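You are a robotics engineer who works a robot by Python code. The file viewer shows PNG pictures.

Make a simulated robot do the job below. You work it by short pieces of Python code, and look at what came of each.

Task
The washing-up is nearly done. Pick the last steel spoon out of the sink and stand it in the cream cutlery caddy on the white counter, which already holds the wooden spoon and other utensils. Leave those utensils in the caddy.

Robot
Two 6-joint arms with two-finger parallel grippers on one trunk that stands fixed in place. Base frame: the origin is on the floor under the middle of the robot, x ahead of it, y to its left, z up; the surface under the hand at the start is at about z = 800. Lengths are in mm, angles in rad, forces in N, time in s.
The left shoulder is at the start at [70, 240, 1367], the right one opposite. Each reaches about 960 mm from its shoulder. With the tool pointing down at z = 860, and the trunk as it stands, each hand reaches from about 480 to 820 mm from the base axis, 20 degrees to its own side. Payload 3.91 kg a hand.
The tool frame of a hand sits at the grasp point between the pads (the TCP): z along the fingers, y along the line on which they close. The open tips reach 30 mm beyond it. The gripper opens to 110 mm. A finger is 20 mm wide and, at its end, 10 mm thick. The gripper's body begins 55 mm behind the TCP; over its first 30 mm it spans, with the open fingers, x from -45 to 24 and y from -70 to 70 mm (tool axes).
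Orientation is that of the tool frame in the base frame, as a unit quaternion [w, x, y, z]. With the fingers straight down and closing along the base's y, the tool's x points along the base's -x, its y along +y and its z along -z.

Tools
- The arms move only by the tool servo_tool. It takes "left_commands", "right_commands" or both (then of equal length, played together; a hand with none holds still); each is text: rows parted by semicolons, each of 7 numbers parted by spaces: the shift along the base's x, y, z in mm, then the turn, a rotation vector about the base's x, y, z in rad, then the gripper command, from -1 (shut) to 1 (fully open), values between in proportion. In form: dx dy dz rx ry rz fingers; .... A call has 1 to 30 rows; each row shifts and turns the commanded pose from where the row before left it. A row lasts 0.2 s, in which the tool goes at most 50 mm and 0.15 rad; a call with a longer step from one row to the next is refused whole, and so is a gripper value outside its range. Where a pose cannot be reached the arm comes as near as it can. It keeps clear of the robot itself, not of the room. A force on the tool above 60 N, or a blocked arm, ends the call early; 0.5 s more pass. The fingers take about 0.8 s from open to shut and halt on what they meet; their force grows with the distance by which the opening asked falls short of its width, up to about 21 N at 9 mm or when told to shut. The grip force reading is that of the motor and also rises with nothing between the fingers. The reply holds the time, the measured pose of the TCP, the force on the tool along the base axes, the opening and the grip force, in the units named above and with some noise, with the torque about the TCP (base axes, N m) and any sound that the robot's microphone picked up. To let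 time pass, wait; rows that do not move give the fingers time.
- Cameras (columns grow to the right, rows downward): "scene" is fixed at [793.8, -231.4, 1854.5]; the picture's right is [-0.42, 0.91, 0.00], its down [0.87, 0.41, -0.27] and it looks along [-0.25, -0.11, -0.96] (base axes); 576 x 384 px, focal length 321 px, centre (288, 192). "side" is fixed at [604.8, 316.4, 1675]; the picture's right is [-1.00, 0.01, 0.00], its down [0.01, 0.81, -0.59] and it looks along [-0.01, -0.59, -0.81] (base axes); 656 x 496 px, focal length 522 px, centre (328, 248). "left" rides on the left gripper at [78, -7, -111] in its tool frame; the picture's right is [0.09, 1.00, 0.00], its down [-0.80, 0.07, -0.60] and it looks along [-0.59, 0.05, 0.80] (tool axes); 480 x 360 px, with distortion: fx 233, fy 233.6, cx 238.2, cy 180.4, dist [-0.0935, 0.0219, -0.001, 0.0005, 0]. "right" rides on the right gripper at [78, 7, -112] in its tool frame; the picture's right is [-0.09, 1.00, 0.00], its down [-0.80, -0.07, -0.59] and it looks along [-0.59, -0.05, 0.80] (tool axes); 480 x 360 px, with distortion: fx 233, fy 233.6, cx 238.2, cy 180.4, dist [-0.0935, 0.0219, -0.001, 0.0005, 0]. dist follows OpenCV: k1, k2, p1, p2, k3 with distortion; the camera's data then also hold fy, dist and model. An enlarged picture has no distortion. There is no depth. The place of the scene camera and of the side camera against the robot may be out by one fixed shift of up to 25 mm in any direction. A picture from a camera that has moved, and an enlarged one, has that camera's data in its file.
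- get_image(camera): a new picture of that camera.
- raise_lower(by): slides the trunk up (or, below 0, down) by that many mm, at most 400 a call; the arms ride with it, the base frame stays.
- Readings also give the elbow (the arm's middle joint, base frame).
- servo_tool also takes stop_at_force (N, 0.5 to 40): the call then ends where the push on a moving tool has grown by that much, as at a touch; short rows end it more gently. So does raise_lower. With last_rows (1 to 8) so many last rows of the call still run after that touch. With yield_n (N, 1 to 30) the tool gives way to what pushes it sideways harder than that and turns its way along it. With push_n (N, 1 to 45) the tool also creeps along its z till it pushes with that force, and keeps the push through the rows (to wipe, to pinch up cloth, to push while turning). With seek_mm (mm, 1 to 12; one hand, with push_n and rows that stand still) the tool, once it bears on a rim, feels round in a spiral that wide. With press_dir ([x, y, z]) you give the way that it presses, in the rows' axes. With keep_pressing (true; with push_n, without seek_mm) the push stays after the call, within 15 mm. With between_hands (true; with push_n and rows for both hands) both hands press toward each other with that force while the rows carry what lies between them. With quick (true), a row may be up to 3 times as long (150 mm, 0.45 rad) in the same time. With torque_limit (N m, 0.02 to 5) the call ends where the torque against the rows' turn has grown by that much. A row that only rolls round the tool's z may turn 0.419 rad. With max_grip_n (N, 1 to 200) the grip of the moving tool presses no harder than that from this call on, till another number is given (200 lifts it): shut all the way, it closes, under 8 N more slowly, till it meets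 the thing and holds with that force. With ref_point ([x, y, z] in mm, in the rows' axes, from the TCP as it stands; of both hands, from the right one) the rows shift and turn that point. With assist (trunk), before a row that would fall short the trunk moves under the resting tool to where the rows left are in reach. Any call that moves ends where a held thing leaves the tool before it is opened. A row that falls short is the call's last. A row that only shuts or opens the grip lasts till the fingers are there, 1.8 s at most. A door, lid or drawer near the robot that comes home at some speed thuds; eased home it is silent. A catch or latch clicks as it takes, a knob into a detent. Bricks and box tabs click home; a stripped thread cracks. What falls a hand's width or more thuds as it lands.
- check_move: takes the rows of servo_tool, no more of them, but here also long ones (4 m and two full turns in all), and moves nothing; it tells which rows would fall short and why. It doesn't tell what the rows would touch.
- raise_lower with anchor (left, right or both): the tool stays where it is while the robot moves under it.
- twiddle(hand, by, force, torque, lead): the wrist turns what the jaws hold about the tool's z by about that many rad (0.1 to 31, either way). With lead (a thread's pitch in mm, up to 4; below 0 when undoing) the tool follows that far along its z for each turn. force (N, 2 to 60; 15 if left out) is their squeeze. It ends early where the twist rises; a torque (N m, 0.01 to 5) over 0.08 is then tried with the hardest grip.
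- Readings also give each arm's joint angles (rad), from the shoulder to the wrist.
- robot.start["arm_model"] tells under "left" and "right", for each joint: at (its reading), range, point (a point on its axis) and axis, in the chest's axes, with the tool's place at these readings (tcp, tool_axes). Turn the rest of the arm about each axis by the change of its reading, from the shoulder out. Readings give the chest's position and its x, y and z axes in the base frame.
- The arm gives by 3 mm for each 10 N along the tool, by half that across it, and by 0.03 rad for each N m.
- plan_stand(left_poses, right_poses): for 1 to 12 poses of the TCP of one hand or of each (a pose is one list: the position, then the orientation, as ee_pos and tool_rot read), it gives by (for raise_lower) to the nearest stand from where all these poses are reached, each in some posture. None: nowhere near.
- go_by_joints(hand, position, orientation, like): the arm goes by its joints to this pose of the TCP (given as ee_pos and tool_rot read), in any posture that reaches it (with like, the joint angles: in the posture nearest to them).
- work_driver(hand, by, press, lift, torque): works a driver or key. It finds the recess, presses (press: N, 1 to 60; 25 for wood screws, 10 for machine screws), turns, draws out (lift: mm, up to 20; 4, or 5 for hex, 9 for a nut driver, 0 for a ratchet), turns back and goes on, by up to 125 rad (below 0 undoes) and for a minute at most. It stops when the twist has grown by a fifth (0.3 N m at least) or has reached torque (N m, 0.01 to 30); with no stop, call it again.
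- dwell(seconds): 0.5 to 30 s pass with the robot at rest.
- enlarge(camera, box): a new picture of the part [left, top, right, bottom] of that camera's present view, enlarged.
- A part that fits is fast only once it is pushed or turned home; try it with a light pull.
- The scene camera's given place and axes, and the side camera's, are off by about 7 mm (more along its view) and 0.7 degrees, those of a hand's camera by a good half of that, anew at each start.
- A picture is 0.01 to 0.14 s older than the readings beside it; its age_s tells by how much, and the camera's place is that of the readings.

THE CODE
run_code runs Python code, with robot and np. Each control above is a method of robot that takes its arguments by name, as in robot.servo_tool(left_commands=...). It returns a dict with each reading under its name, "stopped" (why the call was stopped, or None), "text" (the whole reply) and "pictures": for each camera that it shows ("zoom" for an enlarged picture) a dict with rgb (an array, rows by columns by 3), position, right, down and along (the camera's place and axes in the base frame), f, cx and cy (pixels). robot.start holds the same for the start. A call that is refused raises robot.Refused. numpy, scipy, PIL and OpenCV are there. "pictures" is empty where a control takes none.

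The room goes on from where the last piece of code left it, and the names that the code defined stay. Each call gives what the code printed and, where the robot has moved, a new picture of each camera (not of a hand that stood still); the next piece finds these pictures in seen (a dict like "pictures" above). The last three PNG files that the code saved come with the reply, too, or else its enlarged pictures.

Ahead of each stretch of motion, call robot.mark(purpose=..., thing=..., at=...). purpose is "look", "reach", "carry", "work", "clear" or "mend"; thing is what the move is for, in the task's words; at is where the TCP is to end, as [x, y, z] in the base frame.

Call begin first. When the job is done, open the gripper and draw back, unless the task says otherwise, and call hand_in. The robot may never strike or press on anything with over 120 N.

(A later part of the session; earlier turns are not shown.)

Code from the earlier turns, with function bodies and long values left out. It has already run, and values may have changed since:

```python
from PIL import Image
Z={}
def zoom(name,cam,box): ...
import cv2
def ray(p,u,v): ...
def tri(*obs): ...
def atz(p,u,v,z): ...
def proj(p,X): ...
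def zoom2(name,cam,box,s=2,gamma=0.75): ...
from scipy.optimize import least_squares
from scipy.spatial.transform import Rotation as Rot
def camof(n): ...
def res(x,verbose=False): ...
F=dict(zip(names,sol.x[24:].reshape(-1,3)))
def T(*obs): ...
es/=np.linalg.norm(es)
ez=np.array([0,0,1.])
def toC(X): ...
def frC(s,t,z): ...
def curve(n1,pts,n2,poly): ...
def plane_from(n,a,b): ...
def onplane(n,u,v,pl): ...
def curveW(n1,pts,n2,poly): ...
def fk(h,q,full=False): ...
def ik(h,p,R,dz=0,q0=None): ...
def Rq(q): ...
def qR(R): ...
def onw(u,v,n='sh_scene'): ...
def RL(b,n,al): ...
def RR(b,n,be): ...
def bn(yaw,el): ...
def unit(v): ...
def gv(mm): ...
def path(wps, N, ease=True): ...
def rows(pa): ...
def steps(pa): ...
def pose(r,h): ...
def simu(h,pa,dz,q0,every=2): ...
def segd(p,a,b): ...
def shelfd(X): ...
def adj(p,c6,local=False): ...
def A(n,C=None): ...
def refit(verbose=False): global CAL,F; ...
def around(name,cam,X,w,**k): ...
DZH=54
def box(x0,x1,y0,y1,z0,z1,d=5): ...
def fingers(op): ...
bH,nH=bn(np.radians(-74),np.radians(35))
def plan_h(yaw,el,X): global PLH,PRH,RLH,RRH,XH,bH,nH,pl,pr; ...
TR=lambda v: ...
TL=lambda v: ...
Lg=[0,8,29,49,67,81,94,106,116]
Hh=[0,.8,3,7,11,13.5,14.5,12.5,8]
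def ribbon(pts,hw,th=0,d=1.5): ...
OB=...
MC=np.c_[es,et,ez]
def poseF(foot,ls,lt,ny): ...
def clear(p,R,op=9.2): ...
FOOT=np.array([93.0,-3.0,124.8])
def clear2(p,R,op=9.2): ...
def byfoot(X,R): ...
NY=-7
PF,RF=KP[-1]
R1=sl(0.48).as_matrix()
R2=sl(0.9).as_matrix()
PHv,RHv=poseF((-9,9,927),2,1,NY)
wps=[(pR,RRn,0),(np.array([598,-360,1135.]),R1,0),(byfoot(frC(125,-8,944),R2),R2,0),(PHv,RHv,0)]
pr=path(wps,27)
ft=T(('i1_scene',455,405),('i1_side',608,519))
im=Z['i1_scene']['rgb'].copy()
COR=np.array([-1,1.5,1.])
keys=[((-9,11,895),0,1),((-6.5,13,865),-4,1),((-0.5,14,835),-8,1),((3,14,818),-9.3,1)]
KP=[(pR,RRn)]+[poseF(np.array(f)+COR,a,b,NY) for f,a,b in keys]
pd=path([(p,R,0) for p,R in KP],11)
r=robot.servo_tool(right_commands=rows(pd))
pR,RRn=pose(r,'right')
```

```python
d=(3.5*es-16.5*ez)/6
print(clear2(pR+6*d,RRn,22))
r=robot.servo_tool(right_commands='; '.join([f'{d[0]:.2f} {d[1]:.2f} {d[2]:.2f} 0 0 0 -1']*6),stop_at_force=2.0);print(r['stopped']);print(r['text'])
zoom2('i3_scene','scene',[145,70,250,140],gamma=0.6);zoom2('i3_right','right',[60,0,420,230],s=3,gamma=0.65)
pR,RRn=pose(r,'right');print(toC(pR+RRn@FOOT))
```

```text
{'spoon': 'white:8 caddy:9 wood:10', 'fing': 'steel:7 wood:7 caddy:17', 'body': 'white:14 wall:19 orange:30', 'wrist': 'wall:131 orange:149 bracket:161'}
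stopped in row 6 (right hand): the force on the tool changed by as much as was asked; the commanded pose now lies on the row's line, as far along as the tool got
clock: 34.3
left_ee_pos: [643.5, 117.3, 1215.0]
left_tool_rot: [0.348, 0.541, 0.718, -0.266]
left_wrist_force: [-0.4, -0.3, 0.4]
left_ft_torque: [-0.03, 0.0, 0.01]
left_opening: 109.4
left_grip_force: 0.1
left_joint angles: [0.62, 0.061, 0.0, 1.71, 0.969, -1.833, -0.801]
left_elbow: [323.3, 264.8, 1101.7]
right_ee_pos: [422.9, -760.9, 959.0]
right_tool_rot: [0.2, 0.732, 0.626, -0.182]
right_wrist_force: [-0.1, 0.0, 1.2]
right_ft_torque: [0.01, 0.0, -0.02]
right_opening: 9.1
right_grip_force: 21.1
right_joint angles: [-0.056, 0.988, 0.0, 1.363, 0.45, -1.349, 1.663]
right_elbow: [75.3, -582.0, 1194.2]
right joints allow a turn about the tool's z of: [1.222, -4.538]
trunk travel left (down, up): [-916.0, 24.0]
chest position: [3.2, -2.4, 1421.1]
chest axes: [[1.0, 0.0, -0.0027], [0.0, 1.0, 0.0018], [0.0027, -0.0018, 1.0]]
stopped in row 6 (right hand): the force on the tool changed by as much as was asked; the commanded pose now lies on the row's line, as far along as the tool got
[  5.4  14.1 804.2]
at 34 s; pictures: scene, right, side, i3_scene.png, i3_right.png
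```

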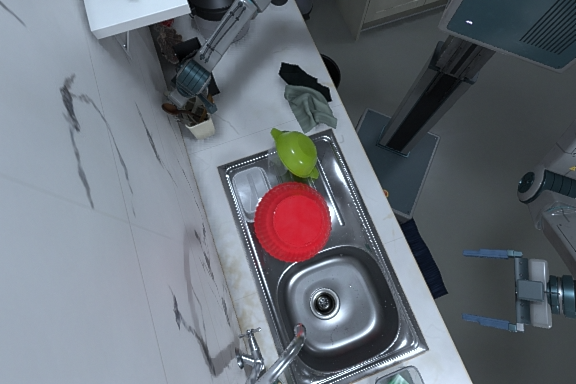

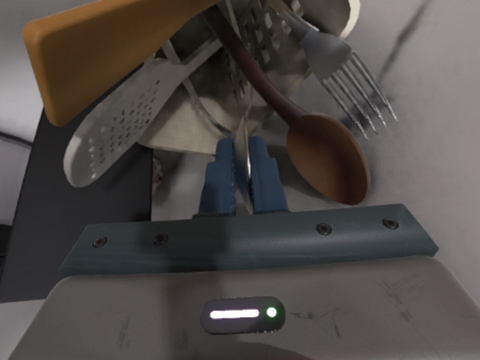

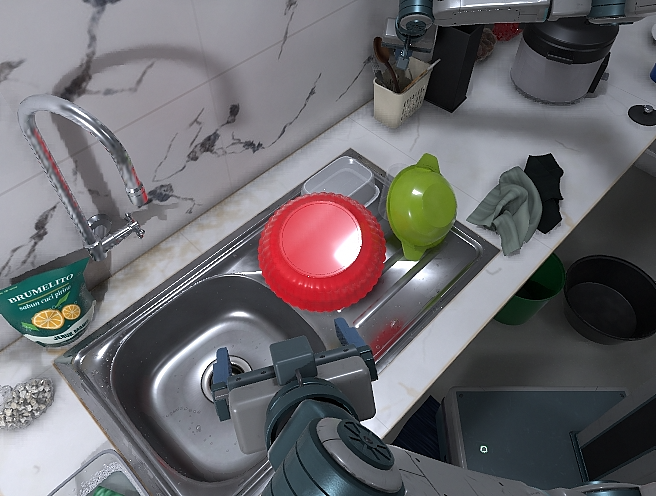

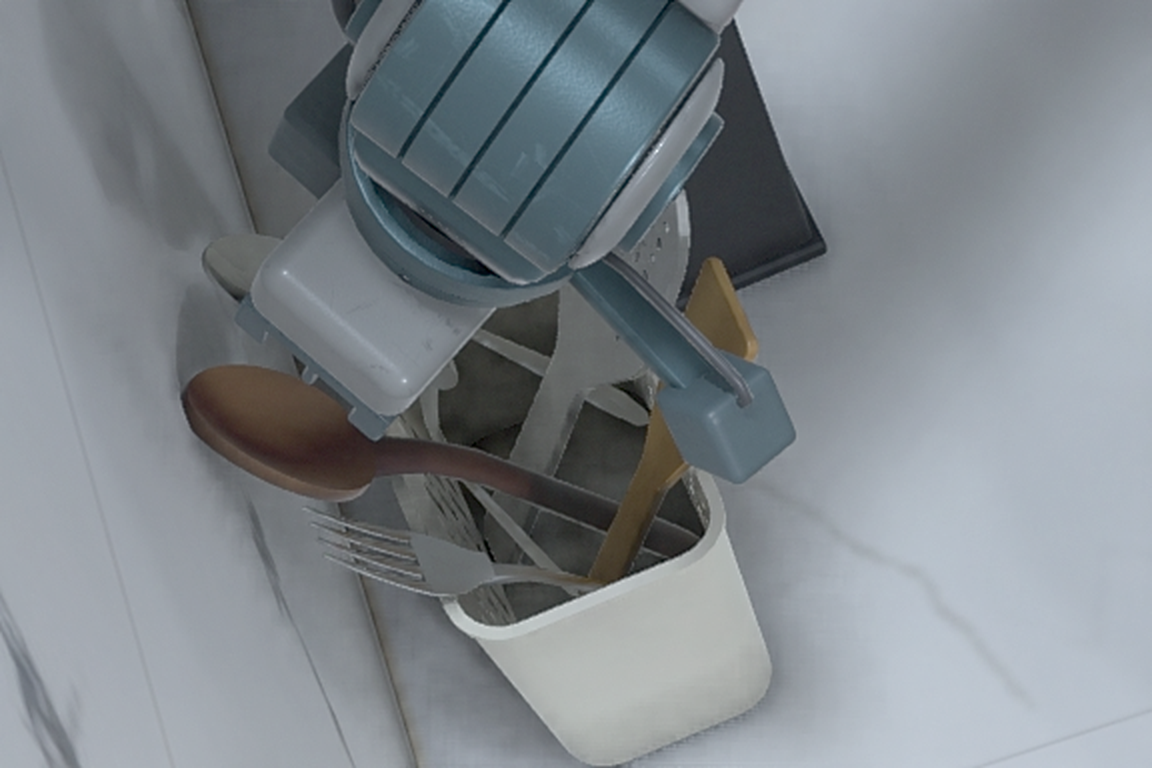

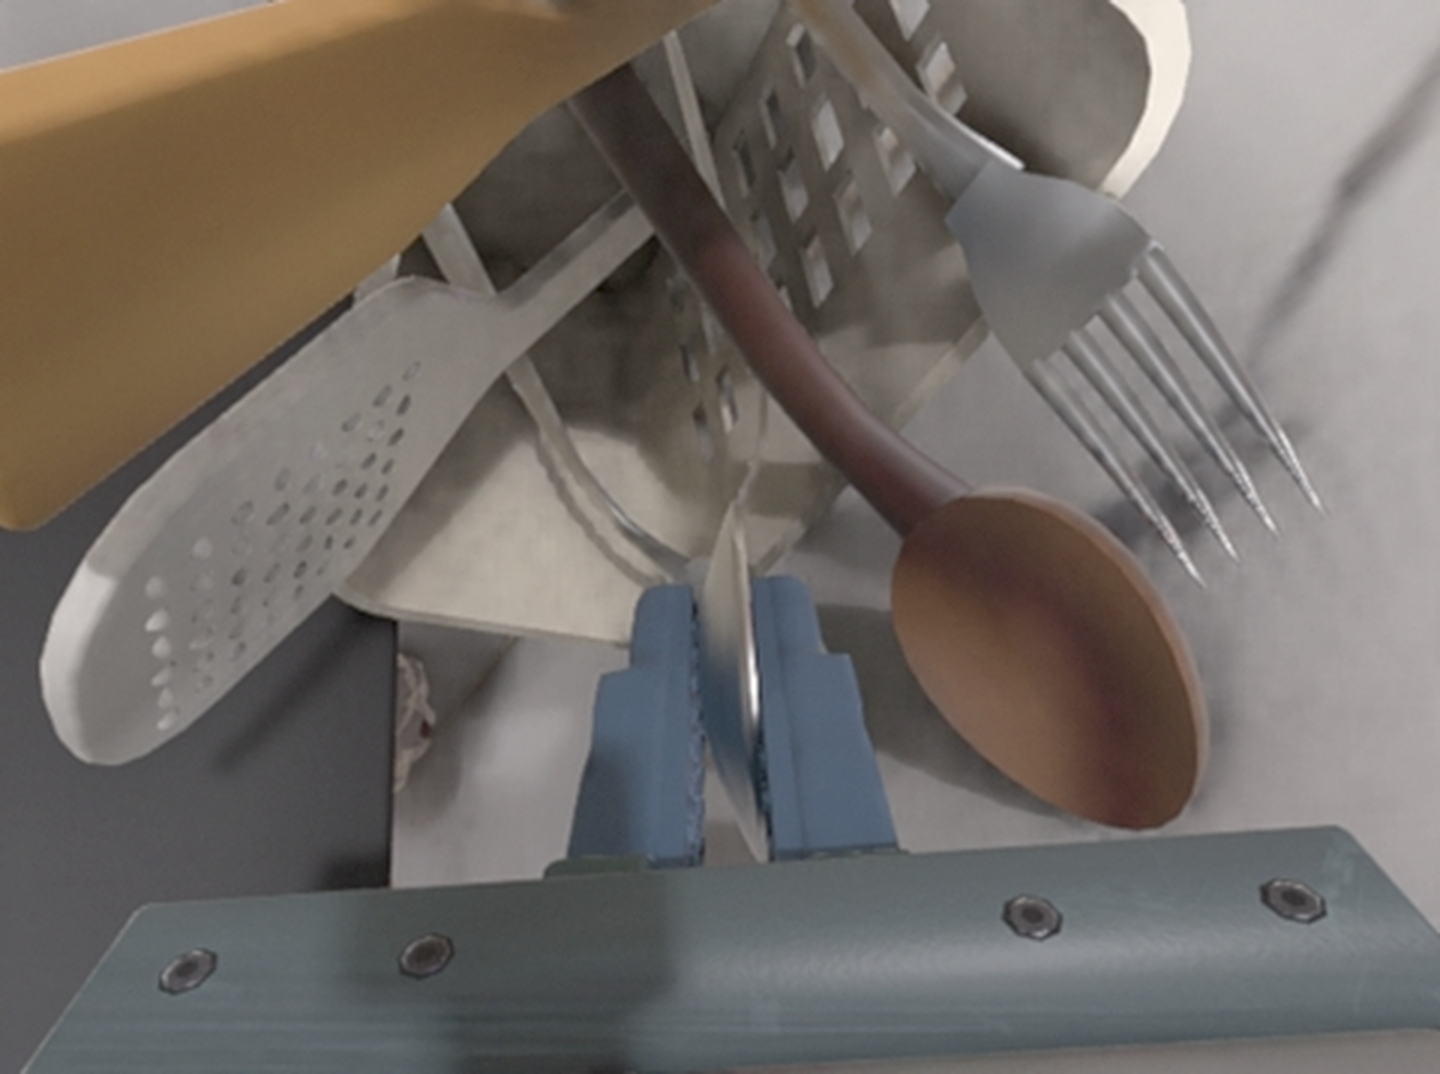

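```python
PEND=pR-170*RRn[:,2]+np.array([15,25,-15.]);print(PEND)
robot.mark(purpose='clear',thing='steel spoon, standing in the caddy',at=[float(x) for x in PEND.round(1)])
r=robot.servo_tool(right_commands=f'0 0 0 0 0 0 {gv(21):.3f}');print(r['stopped']);print(r['text'])
zoom2('i4_scene','scene',[145,70,250,140],gamma=0.6);zoom2('i4_right','right',[60,0,420,230],s=3,gamma=0.65)
pR,RRn=pose(r,'right')
pr=path([(pR,RRn,21),(pR-55*RRn[:,2],RRn,21),(PEND,RRn,110)],10)
q=r['right_joint angles']
for p,R,g in zip(pr[0],pr[1].as_matrix(),pr[2]):
    q,e,pts=ik('right',p,R,DZH,q);c=clear2(p,R,g);print(p,round(g),np.round(q,2).tolist(),round(e),round(min(shelfd(x) for x in np.linspace(pts[3],pts[5],20))),c['fing'],'|',c['body'])
```

```text
[ 440.6 -647.5 1089.2]
None
clock: 35.0
left_ee_pos: [643.4, 117.8, 1215.1]
left_tool_rot: [0.348, 0.541, 0.718, -0.266]
left_wrist_force: [-0.3, -1.1, -0.3]
left_mean force: [-0.15, 0.02, -0.03]
left_ft_torque: [0.02, 0.02, -0.04]
left_opening: 109.4
left_grip_force: 0.1
left_joint angles: [0.62, 0.061, 0.0, 1.71, 0.969, -1.833, -0.801]
left_elbow: [323.3, 264.8, 1101.7]
right_ee_pos: [423.4, -760.8, 958.9]
right_tool_rot: [0.201, 0.731, 0.626, -0.183]
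right_wrist_force: [-0.2, 0.9, 0.1]
right_mean force: [-0.09, 0.34, 0.0]
right_ft_torque: [0.02, -0.03, -0.02]
right_opening: 20.9
right_grip_force: 0.0
right_joint angles: [-0.052, 0.986, 0.0, 1.361, 0.447, -1.349, 1.662]
right_elbow: [78.1, -579.8, 1194.9]
right joints allow a turn about the tool's z of: [1.222, -4.538]
trunk travel left (down, up): [-916.0, 24.0]
chest position: [3.2, -2.1, 1421.1]
chest axes: [[1.0, 0.0, -0.0027], [0.0, 1.0, 0.0016], [0.0027, -0.0016, 1.0]]
[ 423.4 -760.8  958.9] 21 [-0.05, 0.98, 0.0, 1.36, 0.45, -1.35, 1.65] 0 206 wood:7 steel:10 caddy:20 | white:18 wall:19 orange:31
[ 423.4 -758.5  963. ] 21 [-0.05, 0.99, 0.0, 1.37, 0.45, -1.36, 1.66] 0 203 wood:7 steel:14 caddy:25 | wall:21 white:23 orange:32
[ 423.4 -751.5  975.3] 21 [-0.07, 1.02, 0.0, 1.42, 0.47, -1.39, 1.69] 0 193 wood:15 steel:27 caddy:37 | wall:26 white:36 orange:40
[ 423.7 -739.9  994.2] 21 [-0.09, 1.05, 0.0, 1.48, 0.51, -1.43, 1.73] 0 177 wood:31 white:43 wall:46 | wall:34 orange:56 white:57
[ 424.9 -726.5 1013.1] 28 [-0.11, 1.09, 0.0, 1.55, 0.54, -1.48, 1.77] 0 160 white:45 wood:46 orange:47 | wall:42 orange:75 white:80
[ 427.  -711.6 1030.6] 45 [-0.11, 1.11, 0.0, 1.61, 0.56, -1.53, 1.8] 0 146 white:44 orange:45 wall:54 | wall:51 orange:93 white:102
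[ 430.  -695.5 1047.1] 62 [-0.1, 1.12, 0.0, 1.67, 0.57, -1.58, 1.83] 0 132 orange:48 white:52 wall:56 | wall:60 orange:110 bracket:116
[ 433.6 -678.4 1062.8] 80 [-0.08, 1.12, 0.0, 1.72, 0.57, -1.64, 1.84] 0 119 wall:58 orange:59 white:68 | wall:70 bracket:123 orange:129
[ 437.3 -661.7 1077.2] 96 [-0.05, 1.11, 0.0, 1.77, 0.57, -1.71, 1.85] 0 110 wall:61 orange:74 white:86 | wall:79 shelf:120 bracket:133
[ 439.8 -651.  1086.2] 107 [-0.03, 1.1, 0.0, 1.79, 0.56, -1.75, 1.85] 0 106 wall:63 orange:83 white:98 | wall:85 shelf:112 bracket:140
[ 440.6 -647.5 1089.2] 110 [-0.02, 1.09, 0.0, 1.8, 0.56, -1.77, 1.85] 0 106 wall:63 orange:87 white:102 | wall:87 shelf:109 bracket:143
at 35 s; pictures: scene, right, side, i4_scene.png, i4_right.png
```

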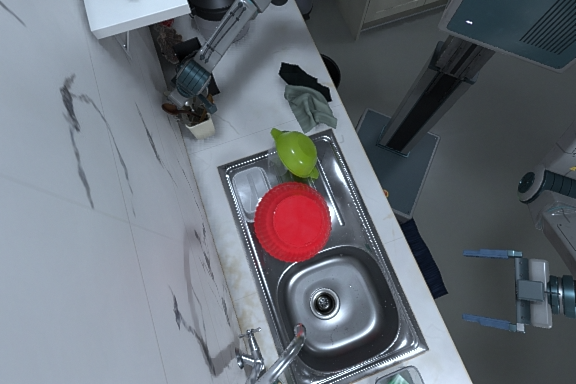

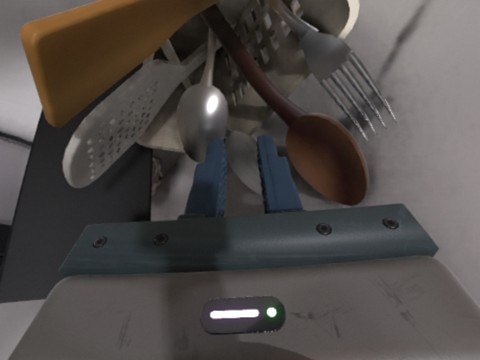

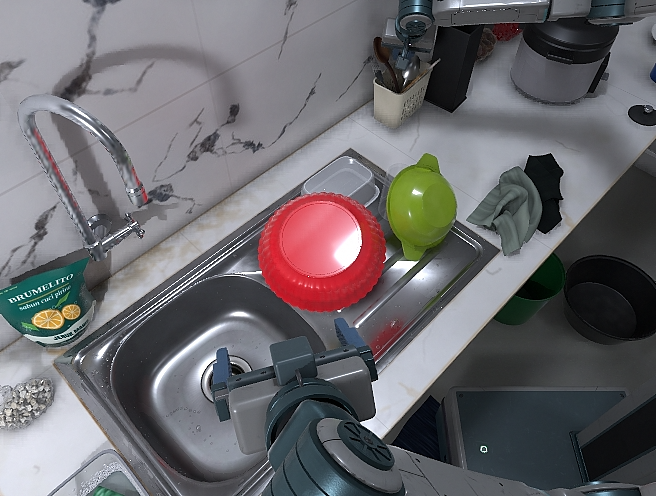

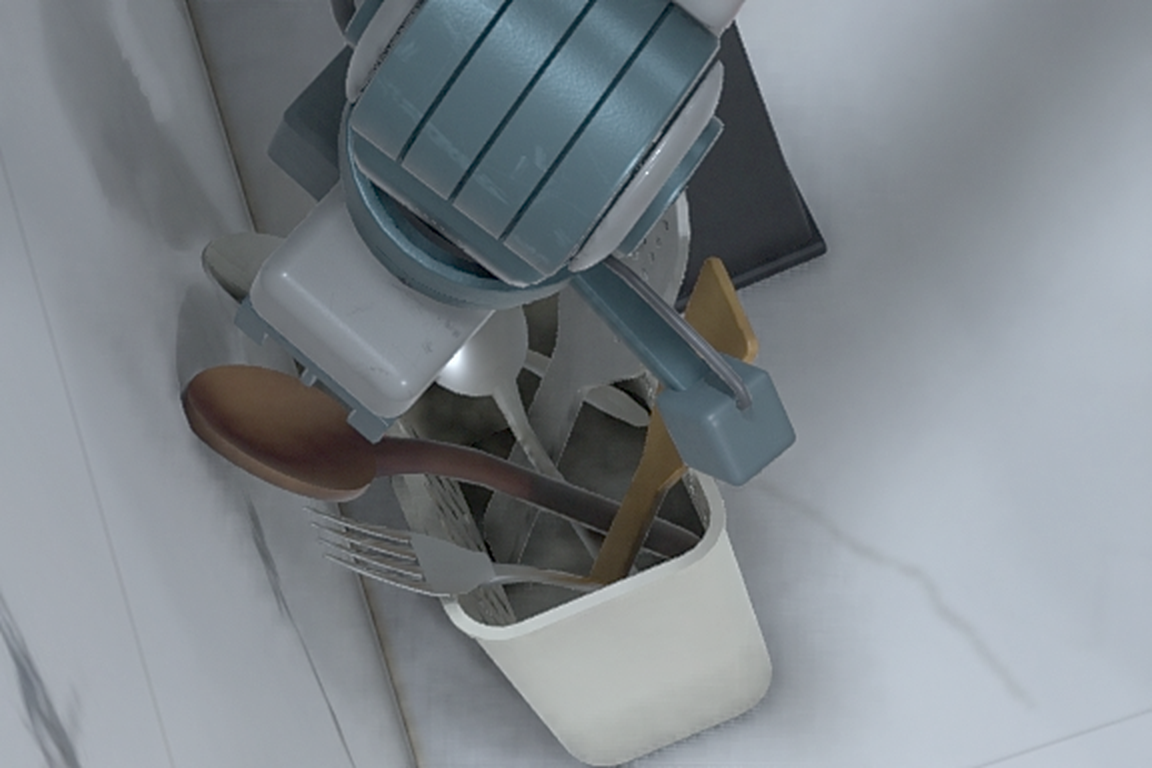

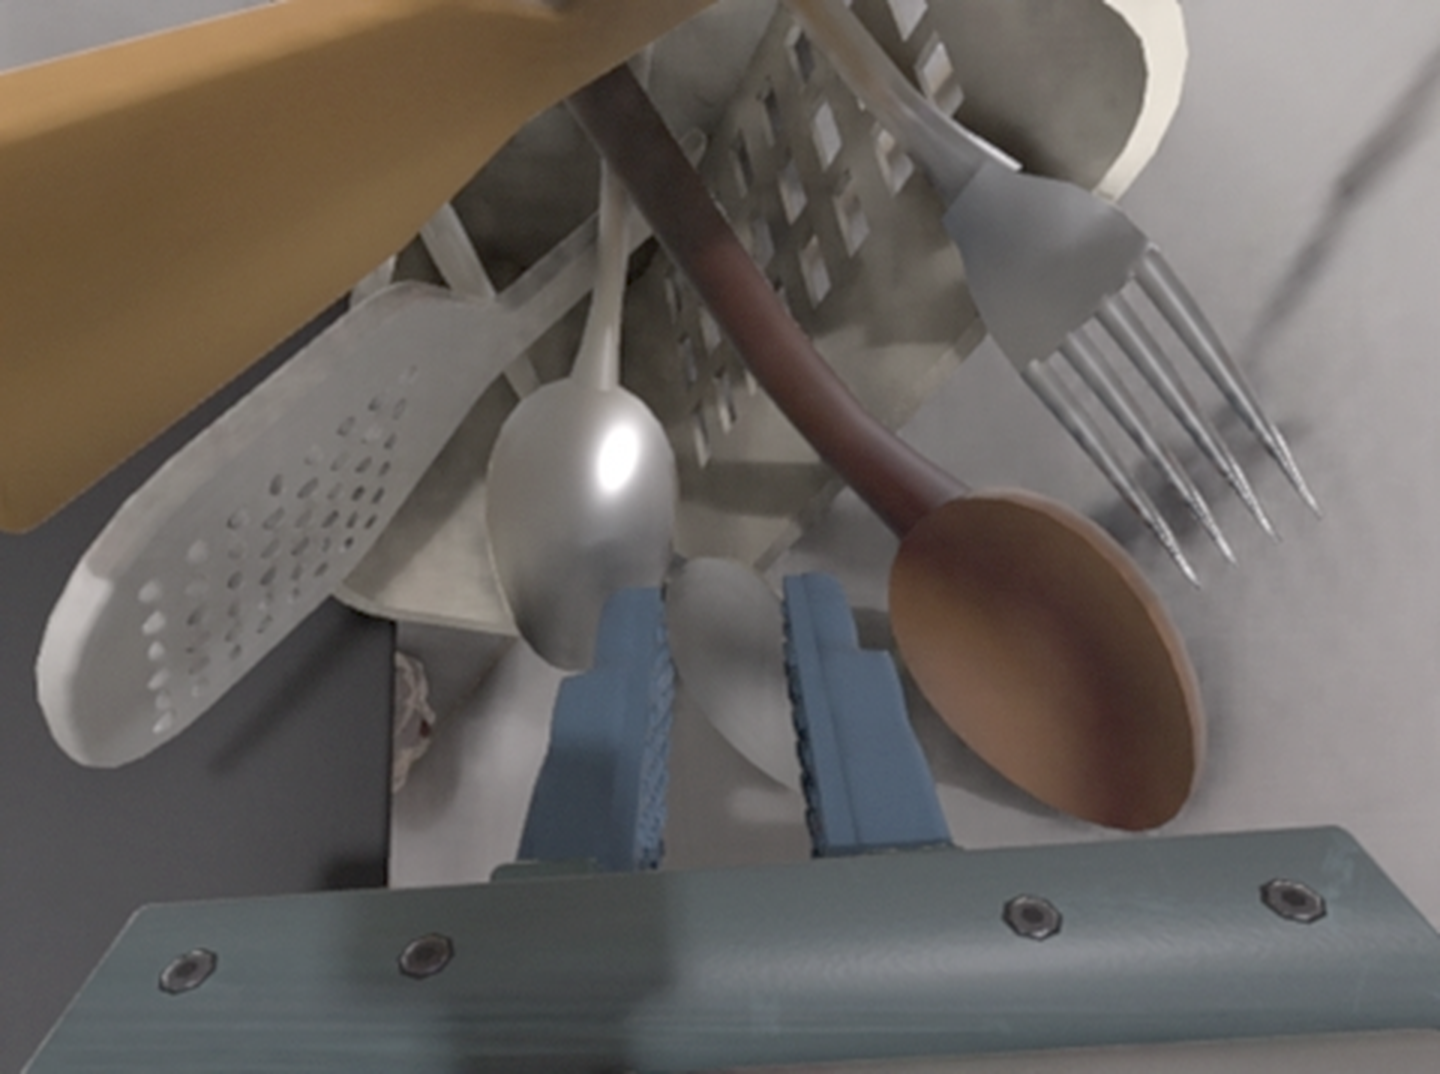

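```python
zoom2('i5_side','side',[360,35,450,110],gamma=0.6);zoom2('i5_scene','scene',[160,85,235,135],gamma=0.55);zoom2('i5_right','right',[140,0,300,170],s=3,gamma=0.55)
nk=T(('i4_scene',506,388),('i4_right',595,385));print('neck',toC(nk[0]),nk[1])
curve('i4_scene',[(506,388),(520,425),(545,466),(580,527),(598,552)],'i4_right',[(595,385),(607,300),(615,200),(625,120),(640,50),(650,0)])
o,d=ray(A('i4_right'),572,670)
for k in np.arange(180,260,10.):
    X=o+k*d;print(toC(X),round(np.linalg.norm(X-nk[0]),1))
```

```text
neck [-21.1   3.1 883.7] [0.6 0.6]
   (506, 388) (596, 378) [-22.1   3.5 881.5] [0. 0.]
   (520, 425) (605, 311) [-18.1   4.9 866.8] [0.1 0.1]
   (545, 466) (613, 228) [ -8.8   3.5 855.3] [0. 0.]
   (580, 527) (630, 98) [  6.6   1.8 840.2] [0.1 0.1]
   (598, 552) (643, 33) [ 17.7  -0.4 840.8] [0. 0.]
[-54.8   7.6 929. ] 56.6
[-63.1  10.8 924.3] 58.8
[-71.3  14.  919.6] 62.6
[-79.6  17.1 914.9] 67.7
[-87.8  20.3 910.3] 73.8
[-96.1  23.5 905.6] 80.7
[-104.3   26.7  900.9] 88.1
[-112.6   29.8  896.2] 96.1
at 35 s; pictures: i5_side.png, i5_scene.png, i5_right.png
```

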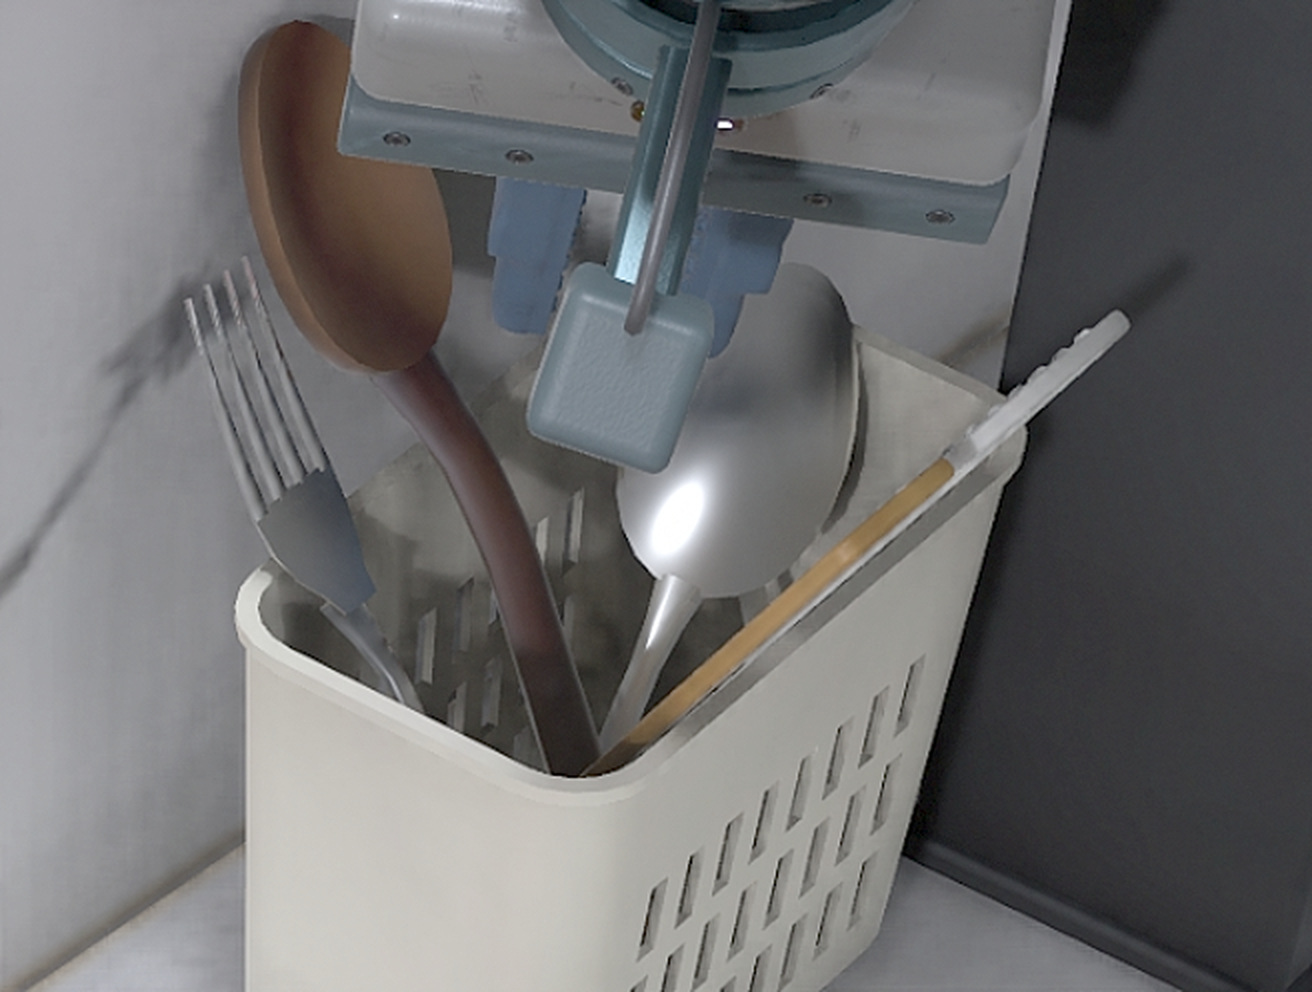

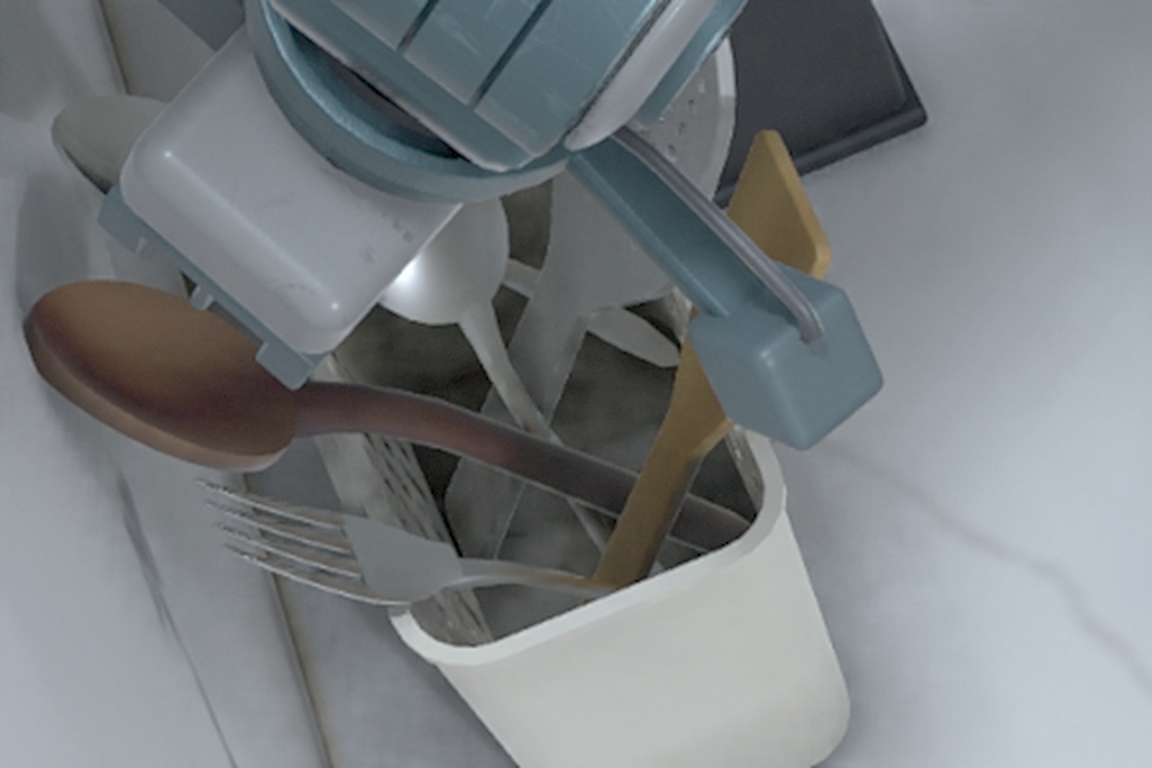

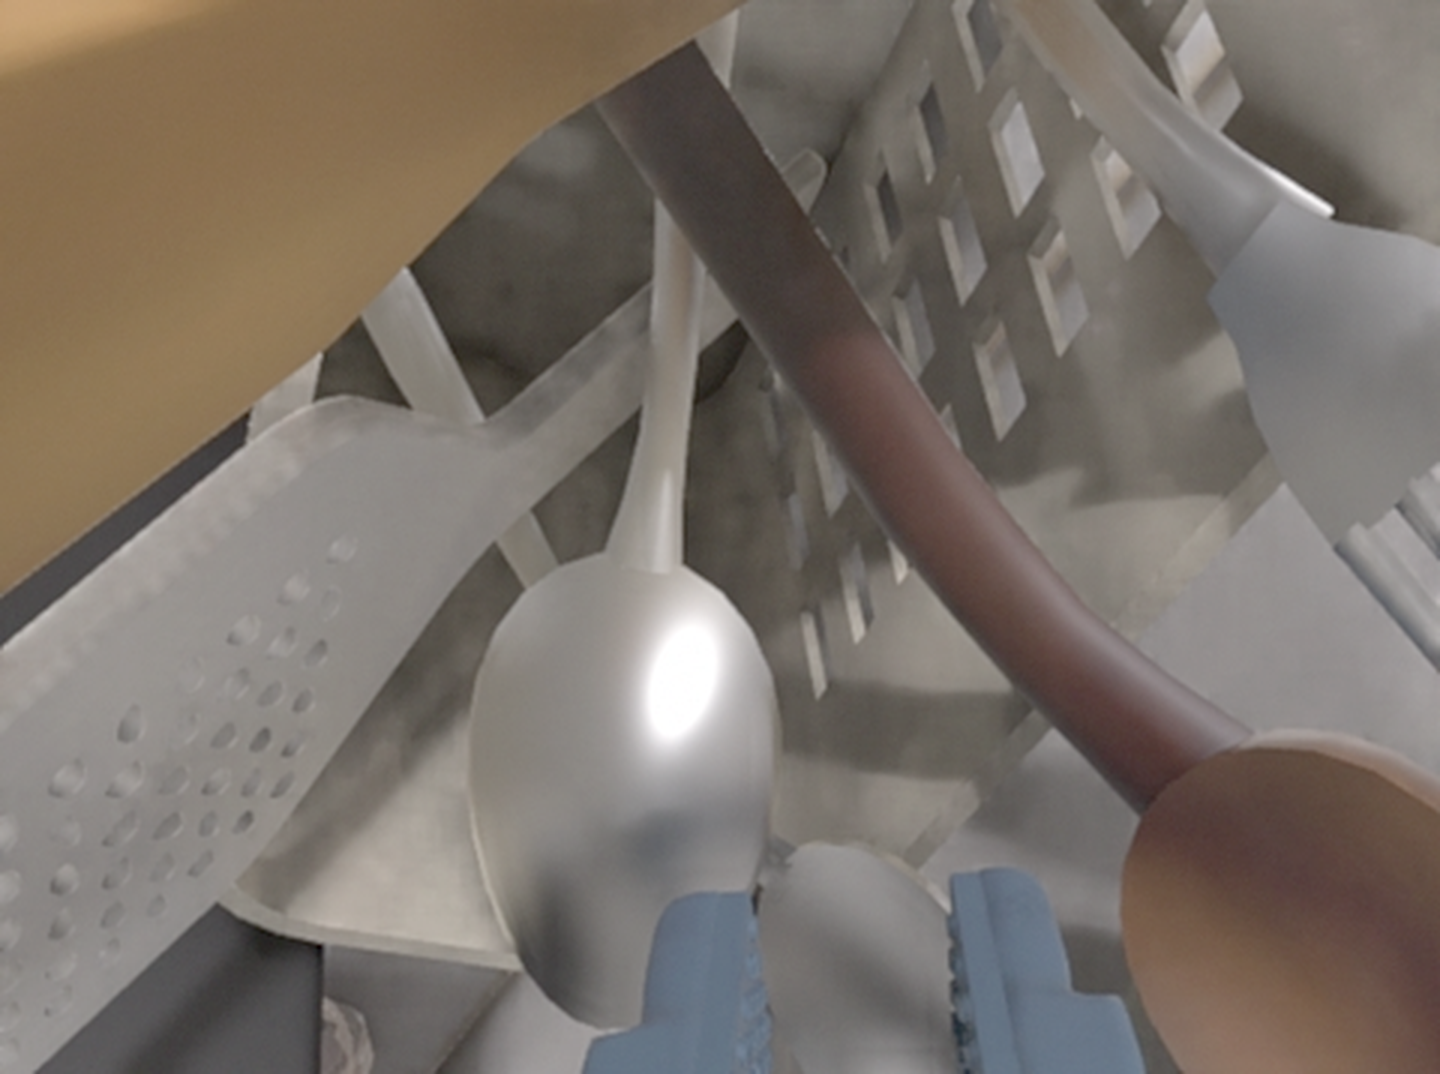

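```python
# bowl outline in the spoon's frame, from the face-on picture at the pass
pl_=(F['nk2'],nH);b_=unit(F['bt2']-F['nk2']);w_=np.cross(b_,nH)
outl=np.array([[(x-F['nk2'])@b_,(x-F['nk2'])@w_] for x in [onplane('h1_side',u,v,pl_) for u,v in [(692,555),(640,557),(595,535),(562,485),(545,410),(548,330),(570,265),(600,235),(630,228),(670,240),(715,280),(755,350),(774,420),(766,485),(735,535)]]]);print(outl)
Lb=np.array([0,1.5,6,14,24,34,44,53,58.5,61]);Wb=np.array([0,7,13,17.5,19.7,19.3,16.5,11.5,6,0])
ll=np.linspace(0,61,200);ww=np.interp(ll,Lb,Wb)
RIM=np.r_[np.c_[116+ll,np.full(200,8.),ww],np.c_[116+ll,np.full(200,8.),-ww]]   # (l,h,w)
obs={'i5_right':[(600,552),(545,580),(495,630),(472,720),(475,830),(500,925),(540,995),(600,1028),(700,575),(750,630),(775,700),(778,780),(765,860)],
'i5_side':[(660,578),(628,540),(617,480),(720,598),(770,580),(820,525),(850,450),(860,380),(848,310),(820,272),(790,263)],
'i5_scene':[(440,324),(400,316),(500,285),(509,245),(503,205)]}
pts_obs=[((116,8,0),[('i5_right',645,563),('i5_side',682,586),('i5_scene',476,311)])]
CL=np.array([(l,np.interp(l,Lg,Hh),0) for l in np.linspace(0,116,200)])
cl_obs={'i5_right':[(668,450),(676,330),(680,240),(720,30)],'i5_scene':[(500,370),(530,420),(590,522),(603,540)],'i5_side':[(652,650),(622,720)]}
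def spres(x):
    R=Rot.from_rotvec(x[3:]).as_matrix();o=x[:3];e=[]
    for model,ob in[(RIM,obs),(CL,cl_obs)]:
        W=model@R.T+o
        for n,uv in ob.items():
            cam=A(n)
            for u,v in uv:
                c,d=ray(cam,u,v);e.append(np.linalg.norm(np.cross(W-c,d),axis=1).min())
    for m,ob in pts_obs:
        X=R@np.array(m,float)+o
        for n,u,v in ob:
            c,d=ray(A(n),u,v);e+=list(np.cross(X-c,d))
    return np.array(e)
for roll in [-0.6,0,0.6]:
    b0=unit(MC@np.array([-0.72,0.11,0.68]));n0=unit(ez-b0*b0[2]);n0=Rot.from_rotvec(b0*roll).apply(n0);R=np.c_[b0,n0,np.cross(b0,n0)]
    o=frC(-22,3,883)-R@np.array([116,8,0])
    s=least_squares(spres,np.r_[o,Rot.from_matrix(R).as_rotvec()],x_scale=[1,1,1,.01,.01,.01],diff_step=1e-4)
    R=Rot.from_rotvec(s.x[3:]).as_matrix();o=s.x[:3]
    print(roll,round(s.cost,1),'foot',toC(o),'b',(MC.T@R[:,0]).round(2).tolist(),'n',(MC.T@R[:,1]).round(2).tolist(),'w',(MC.T@R[:,2]).round(2).tolist(),'edges',toC(o+R@[143,8,19.7]),toC(o+R@[143,8,-19.7]),'tip',toC(o+R@[177,8,0]))
    if roll==-0.6 or s.cost<best[0]: best=(s.cost,o,R)
```

```text
[[  0.3  -0. ]
 [  2.   -9.3]
 [  7.7 -16.3]
 [ 17.8 -20.1]
 [ 31.7 -20.2]
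 [ 45.8 -16.6]
 [ 56.5 -10.2]
 [ 60.7  -3.8]
 [ 60.9   1.8]
 [ 57.2   8.4]
 [ 48.4  14.8]
 [ 34.3  19.2]
 [ 21.1  19.8]
 [  9.8  15.8]
 [  2.1   8.3]]
-0.6 11.5 foot [ 41.1   0.4 782.2] b [-0.62, 0.06, 0.78] n [0.74, -0.28, 0.61] w [-0.25, -0.96, -0.13] edges [-47.2 -12.1 896. ] [-37.2  25.7 901.1] tip [-63.4   8.9 925. ]
0 11.5 foot [ 41.    0.6 782.1] b [-0.62, 0.06, 0.78] n [0.74, -0.28, 0.61] w [-0.25, -0.96, -0.13] edges [-47.2 -12.1 895.9] [-37.2  25.7 901.1] tip [-63.4   8.8 925. ]
0.6 12.9 foot [ 45.    1.3 785. ] b [-0.65, 0.06, 0.76] n [0.69, -0.37, 0.62] w [-0.32, -0.93, -0.2] edges [-48.5 -11.6 894.6] [-36.   24.9 902.4] tip [-64.3   8.6 924.3]
at 35 s; pictures: none, as the robot has not moved
```

```python
best=None
for roll in [np.pi-0.6,np.pi,np.pi+0.6]:
    b0=unit(MC@np.array([-0.72,0.11,0.68]));n0=unit(ez-b0*b0[2]);n0=Rot.from_rotvec(b0*roll).apply(n0);R=np.c_[b0,n0,np.cross(b0,n0)]
    o=frC(-22,3,883)-R@np.array([116,8,0])
    s=least_squares(spres,np.r_[o,Rot.from_matrix(R).as_rotvec()],x_scale=[1,1,1,.01,.01,.01],diff_step=1e-4)
    R=Rot.from_rotvec(s.x[3:]).as_matrix();o=s.x[:3]
    print(round(roll,1),round(s.cost,1),'foot',toC(o),'b',(MC.T@R[:,0]).round(2).tolist(),'n',(MC.T@R[:,1]).round(2).tolist(),'w',(MC.T@R[:,2]).round(2).tolist(),'edges',toC(o+R@[143,8,19.7]),toC(o+R@[143,8,-19.7]),'tip',toC(o+R@[177,8,0]),'lean',np.degrees(np.arccos(R[2,0])).round(1))
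    if best is None or s.cost<best[0]: best=(s.cost,o,R)
_,oS,RS=best
for n in ['i5_right','i5_side']:
    im=Z[n]['rgb'].copy()
    for x in np.r_[RIM[::5],CL[::5]]: cv2.circle(im,tuple(int(a) for a in proj(A(n),oS+RS@x)),2,(255,0,0),-1)
    for k in ['steel','wood','white','orange','fork']:
        for x in OB[k][::12]:
            uv=proj(A(n),frC(*x));cv2.circle(im,tuple(int(a) for a in uv),1,(0,255,255),-1)
    Image.fromarray(im).save('ov_'+n+'.png')
```

```text
2.5 8.2 foot [ 61.5  -8.2 801.1] b [-0.69, 0.08, 0.72] n [-0.66, 0.35, -0.67] w [0.31, 0.93, 0.18] edges [-35.9  24.9 902.7] [-47.9 -11.9 895.5] tip [-65.2   9.4 923.7] lean 43.7
3.1 8.0 foot [ 59.9  -7.4 799.3] b [-0.67, 0.08, 0.74] n [-0.68, 0.34, -0.65] w [0.3, 0.94, 0.18] edges [-35.8  24.9 902.7] [-47.7 -12.  895.8] tip [-64.6   9.1 924.2] lean 42.6
3.7 7.9 foot [ 59.5  -7.6 799. ] b [-0.67, 0.08, 0.74] n [-0.67, 0.35, -0.65] w [0.31, 0.93, 0.19] edges [-35.8  24.8 902.7] [-48.1 -11.9 895.4] tip [-64.8   9.2 924.1] lean 42.6
at 35 s; pictures: ov_i5_right.png, ov_i5_side.png
```

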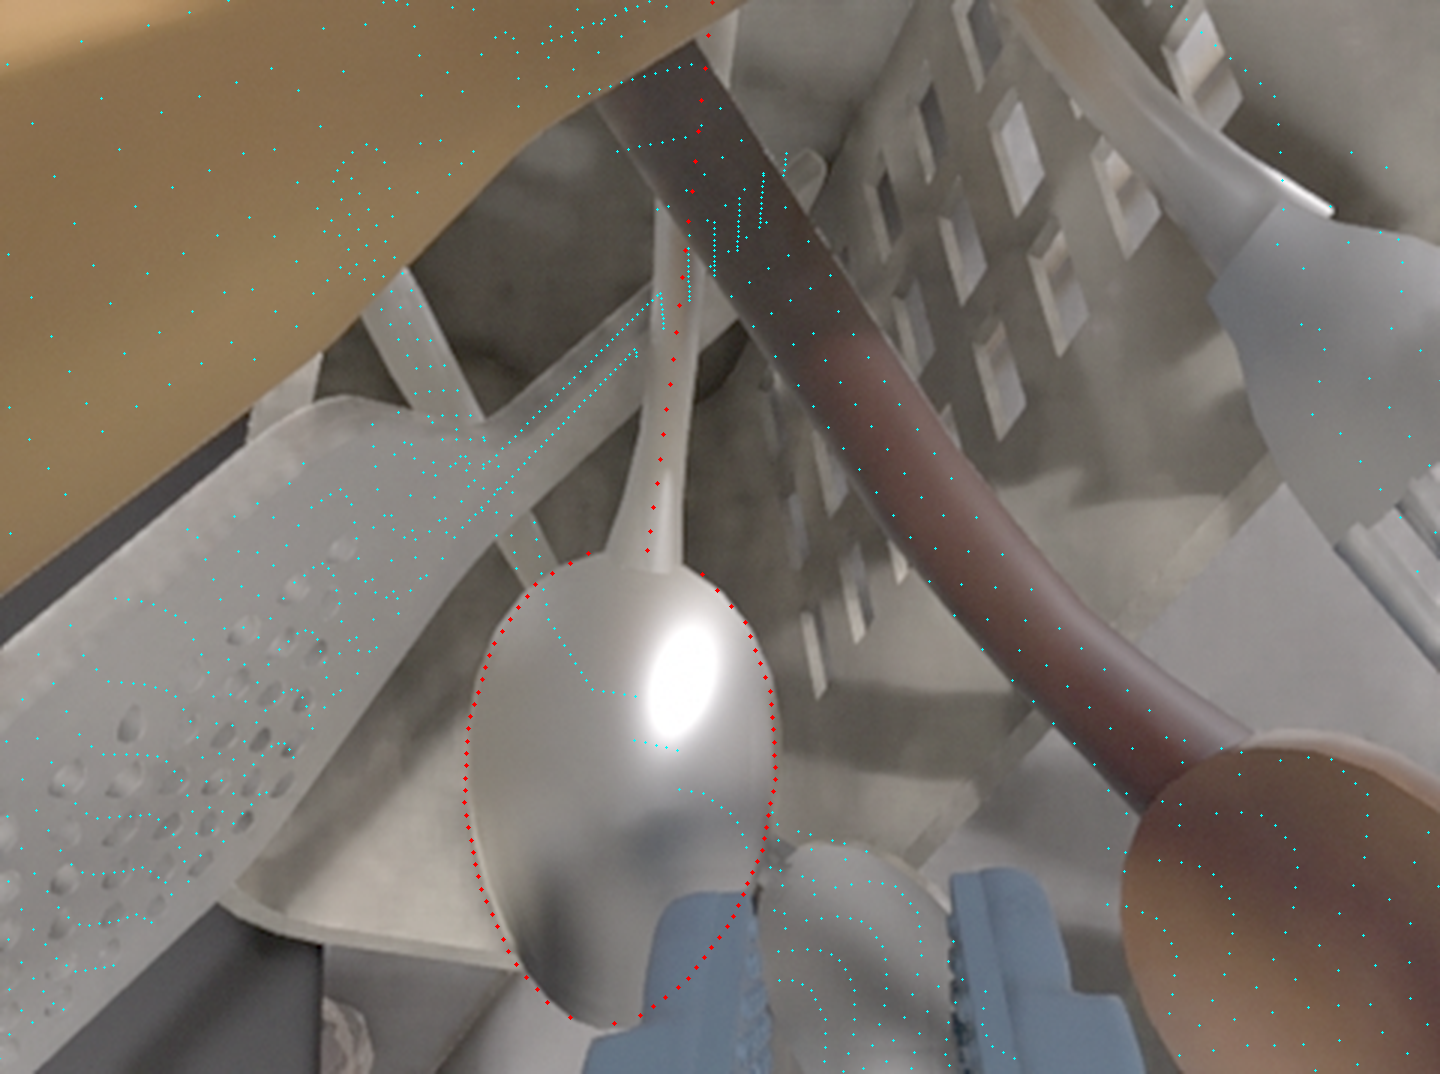

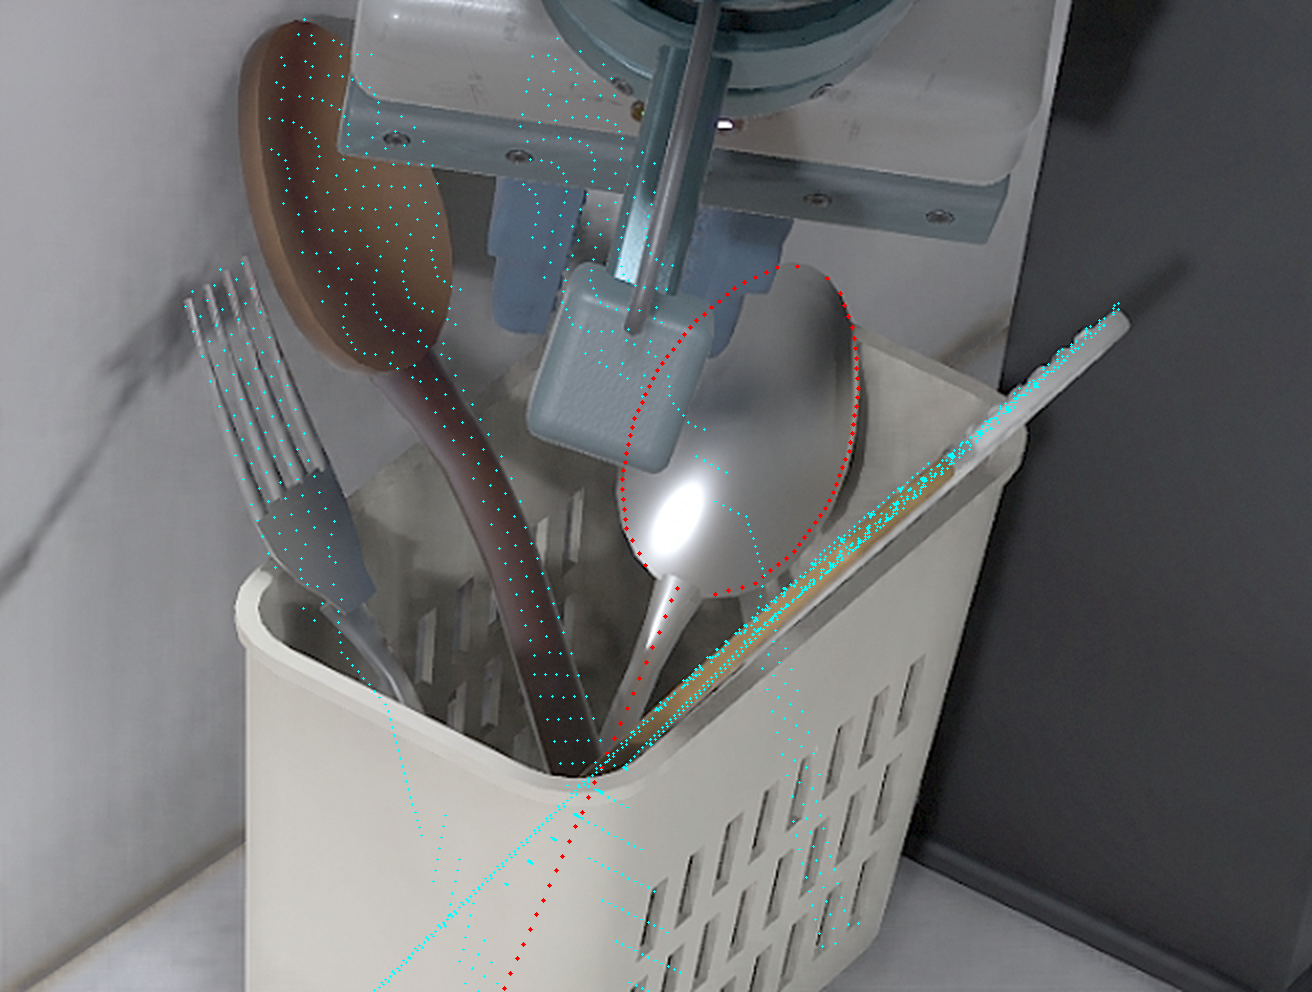

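```python
# white spatula: a few holes matched between two hand pictures fix its top plane; use the edge-on views instead
pw1=plane_from('c_right',(97,42),(490,293));pw2=plane_from('i5_side',(1115,312),(800,560))
for nm,pw in [('p1',pw1),('p2',pw2)]:
    print(nm,(MC.T@pw[1]).round(3).tolist())
for u,v in [(655,235),(570,305),(515,360),(470,420),(420,500),(340,590),(250,675),(150,750),(100,767),(50,730),(40,650),(90,550),(200,440),(350,305),(405,283),(497,297),(590,215)]:
    print((u,v),toC(onplane('i4_right',u,v,pw1)),toC(onplane('i4_right',u,v,pw2)))
# the other steel spoon, same shape
obs0,cl0,pts0=obs,cl_obs,pts_obs
obs={'c_scene':[(163,210),(200,183),(270,198),(330,238),(356,290),(330,320),(270,308),(200,262)],
'c3_side':[(515,62),(490,90),(487,170),(510,260),(550,310),(615,280),(625,235)],
'c_right':[(110,328),(170,316),(250,355),(258,400),(210,460),(110,503),(50,485),(36,420)],
'i1_right':[(432,125),(445,195),(490,255),(535,272),(557,230),(540,145),(500,82)]}
cl_obs={'c_scene':[(410,281),(460,294),(520,322),(640,383)],'c3_side':[(635,360),(665,440)],'c_right':[(245,288),(300,228)]}
pts_obs=[((116,8,0),[('c_scene',354,284),('c_side',600,310),('c_right',223,330)])]
b0=unit(MC@np.array([0,0.53,0.85]));n0=unit(ez-b0*b0[2]);R=np.c_[b0,n0,np.cross(b0,n0)];o=frC(-43,30,904)-R@np.array([116,8,0])
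s=least_squares(spres,np.r_[o,Rot.from_matrix(R).as_rotvec()],x_scale=[1,1,1,.01,.01,.01],diff_step=1e-4)
R2S=Rot.from_rotvec(s.x[3:]).as_matrix();o2S=s.x[:3]
print(s.cost,'foot',toC(o2S),(MC.T@R2S).round(2).tolist(),'neck',toC(o2S+R2S@[116,8,0]),'edges',toC(o2S+R2S@[130,8,17.5]),toC(o2S+R2S@[130,8,-17.5]),'tip',toC(o2S+R2S@[177,8,0]))
obs,cl_obs,pts_obs=obs0,cl0,pts0
TR=lambda v:pR+RRn@np.array(v,float)
for v in [(10,-10.45,30),(10,10.45,30),(10,-20.45,30),(10,20.45,30),(10,24,8),(10,-24,8)]: print(v,proj(A('i5_right'),TR(v)),proj(A('i5_side'),TR(v)))
for v in [(24,62,-55),(24,-62,-55),(-24,62,-55)]: print(v,proj(A('i5_side'),TR(v)),proj(A('i5_scene'),TR(v)))
print(RRn.T@(T(('i5_side',337,154),('i5_scene',297,390))[0]-pR),T(('i5_side',337,154),('i5_scene',297,390))[1])
```

```text
p1 [-0.056, 0.851, 0.522]
p2 [-0.017, 0.819, 0.573]
(655, 235) [-38.1  30.7 806. ] [-11.7  14.7 847.5]
(570, 305) [-30.3   2.4 853. ] [-13.   -4.8 875.3]
(515, 360) [-31.4  -9.8 872.8] [-17.2 -14.3 888.8]
(470, 420) [-40.2 -16.7 883.1] [-26.  -20.2 896.9]
(420, 500) [-58.1 -22.9 891.2] [-41.7 -25.7 904.4]
(340, 590) [-63.1 -36.8 913.3] [-50.5 -37.8 921.3]
(250, 675) [-58.8 -50.7 936.4] [-52.5 -50.6 939.6]
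(150, 750) [-46.3 -62.5 956.9] [-46.8 -62.5 956.7]
(100, 767) [-33.9 -66.5 964.8] [-37.6 -67.  963.4]
(50, 730) [-10.  -68.1 970. ] [-16.5 -69.3 967.3]
(40, 650) [  7.8 -66.8 969.8] [  0.9 -68.2 966.3]
(90, 550) [ 17.4 -62.9 964.6] [ 11.3 -64.  960.7]
(200, 440) [ 21.3 -56.  953.6] [ 16.8 -56.4 949.9]
(350, 305) [ 25.1 -44.7 935.6] [ 22.9 -44.5 933.1]
(405, 283) [ 21.9 -39.  926.1] [ 21.1 -38.9 925. ]
(497, 297) [  0.8 -22.5 897. ] [  5.9 -24.  903.3]
(590, 215) [  1.6  -6.1 870.2] [ 10.3 -10.1 883.6]
10.019903856640541 foot [-43.5 -30.4 807.2] [[-0.0, 0.12, -0.99], [0.57, -0.82, -0.1], [0.82, 0.57, 0.06]] neck [-43.1  29.2 907. ] edges [-60.6  35.5 919.6] [-25.8  38.9 917.4] tip [-43.4  64.  957.1]
(10, -10.45, 30) [757.1 883.7] [662.5 349.6]
(10, 10.45, 30) [944.8 868.1] [548.2 333.4]
(10, -20.45, 30) [668.3 891.1] [717.2 357.4]
(10, 20.45, 30) [1035.5  860.6] [493.6 325.6]
(10, 24, 8) [1098.9  955.1] [488.  269.2]
(10, -24, 8) [611.4 993.8] [755.1 307.2]
(24, 62, -55) [295.9 152.2] [273. 422.]
(24, -62, -55) [1023.9  255.4] [667.1 -23.5]
(-24, 62, -55) [ 336.2 -119. ] [ 63.6 244.7]
[ 23.7  54.8 -56.5] [0.4 0.4]
at 35 s; pictures: none, as the robot has not moved
```

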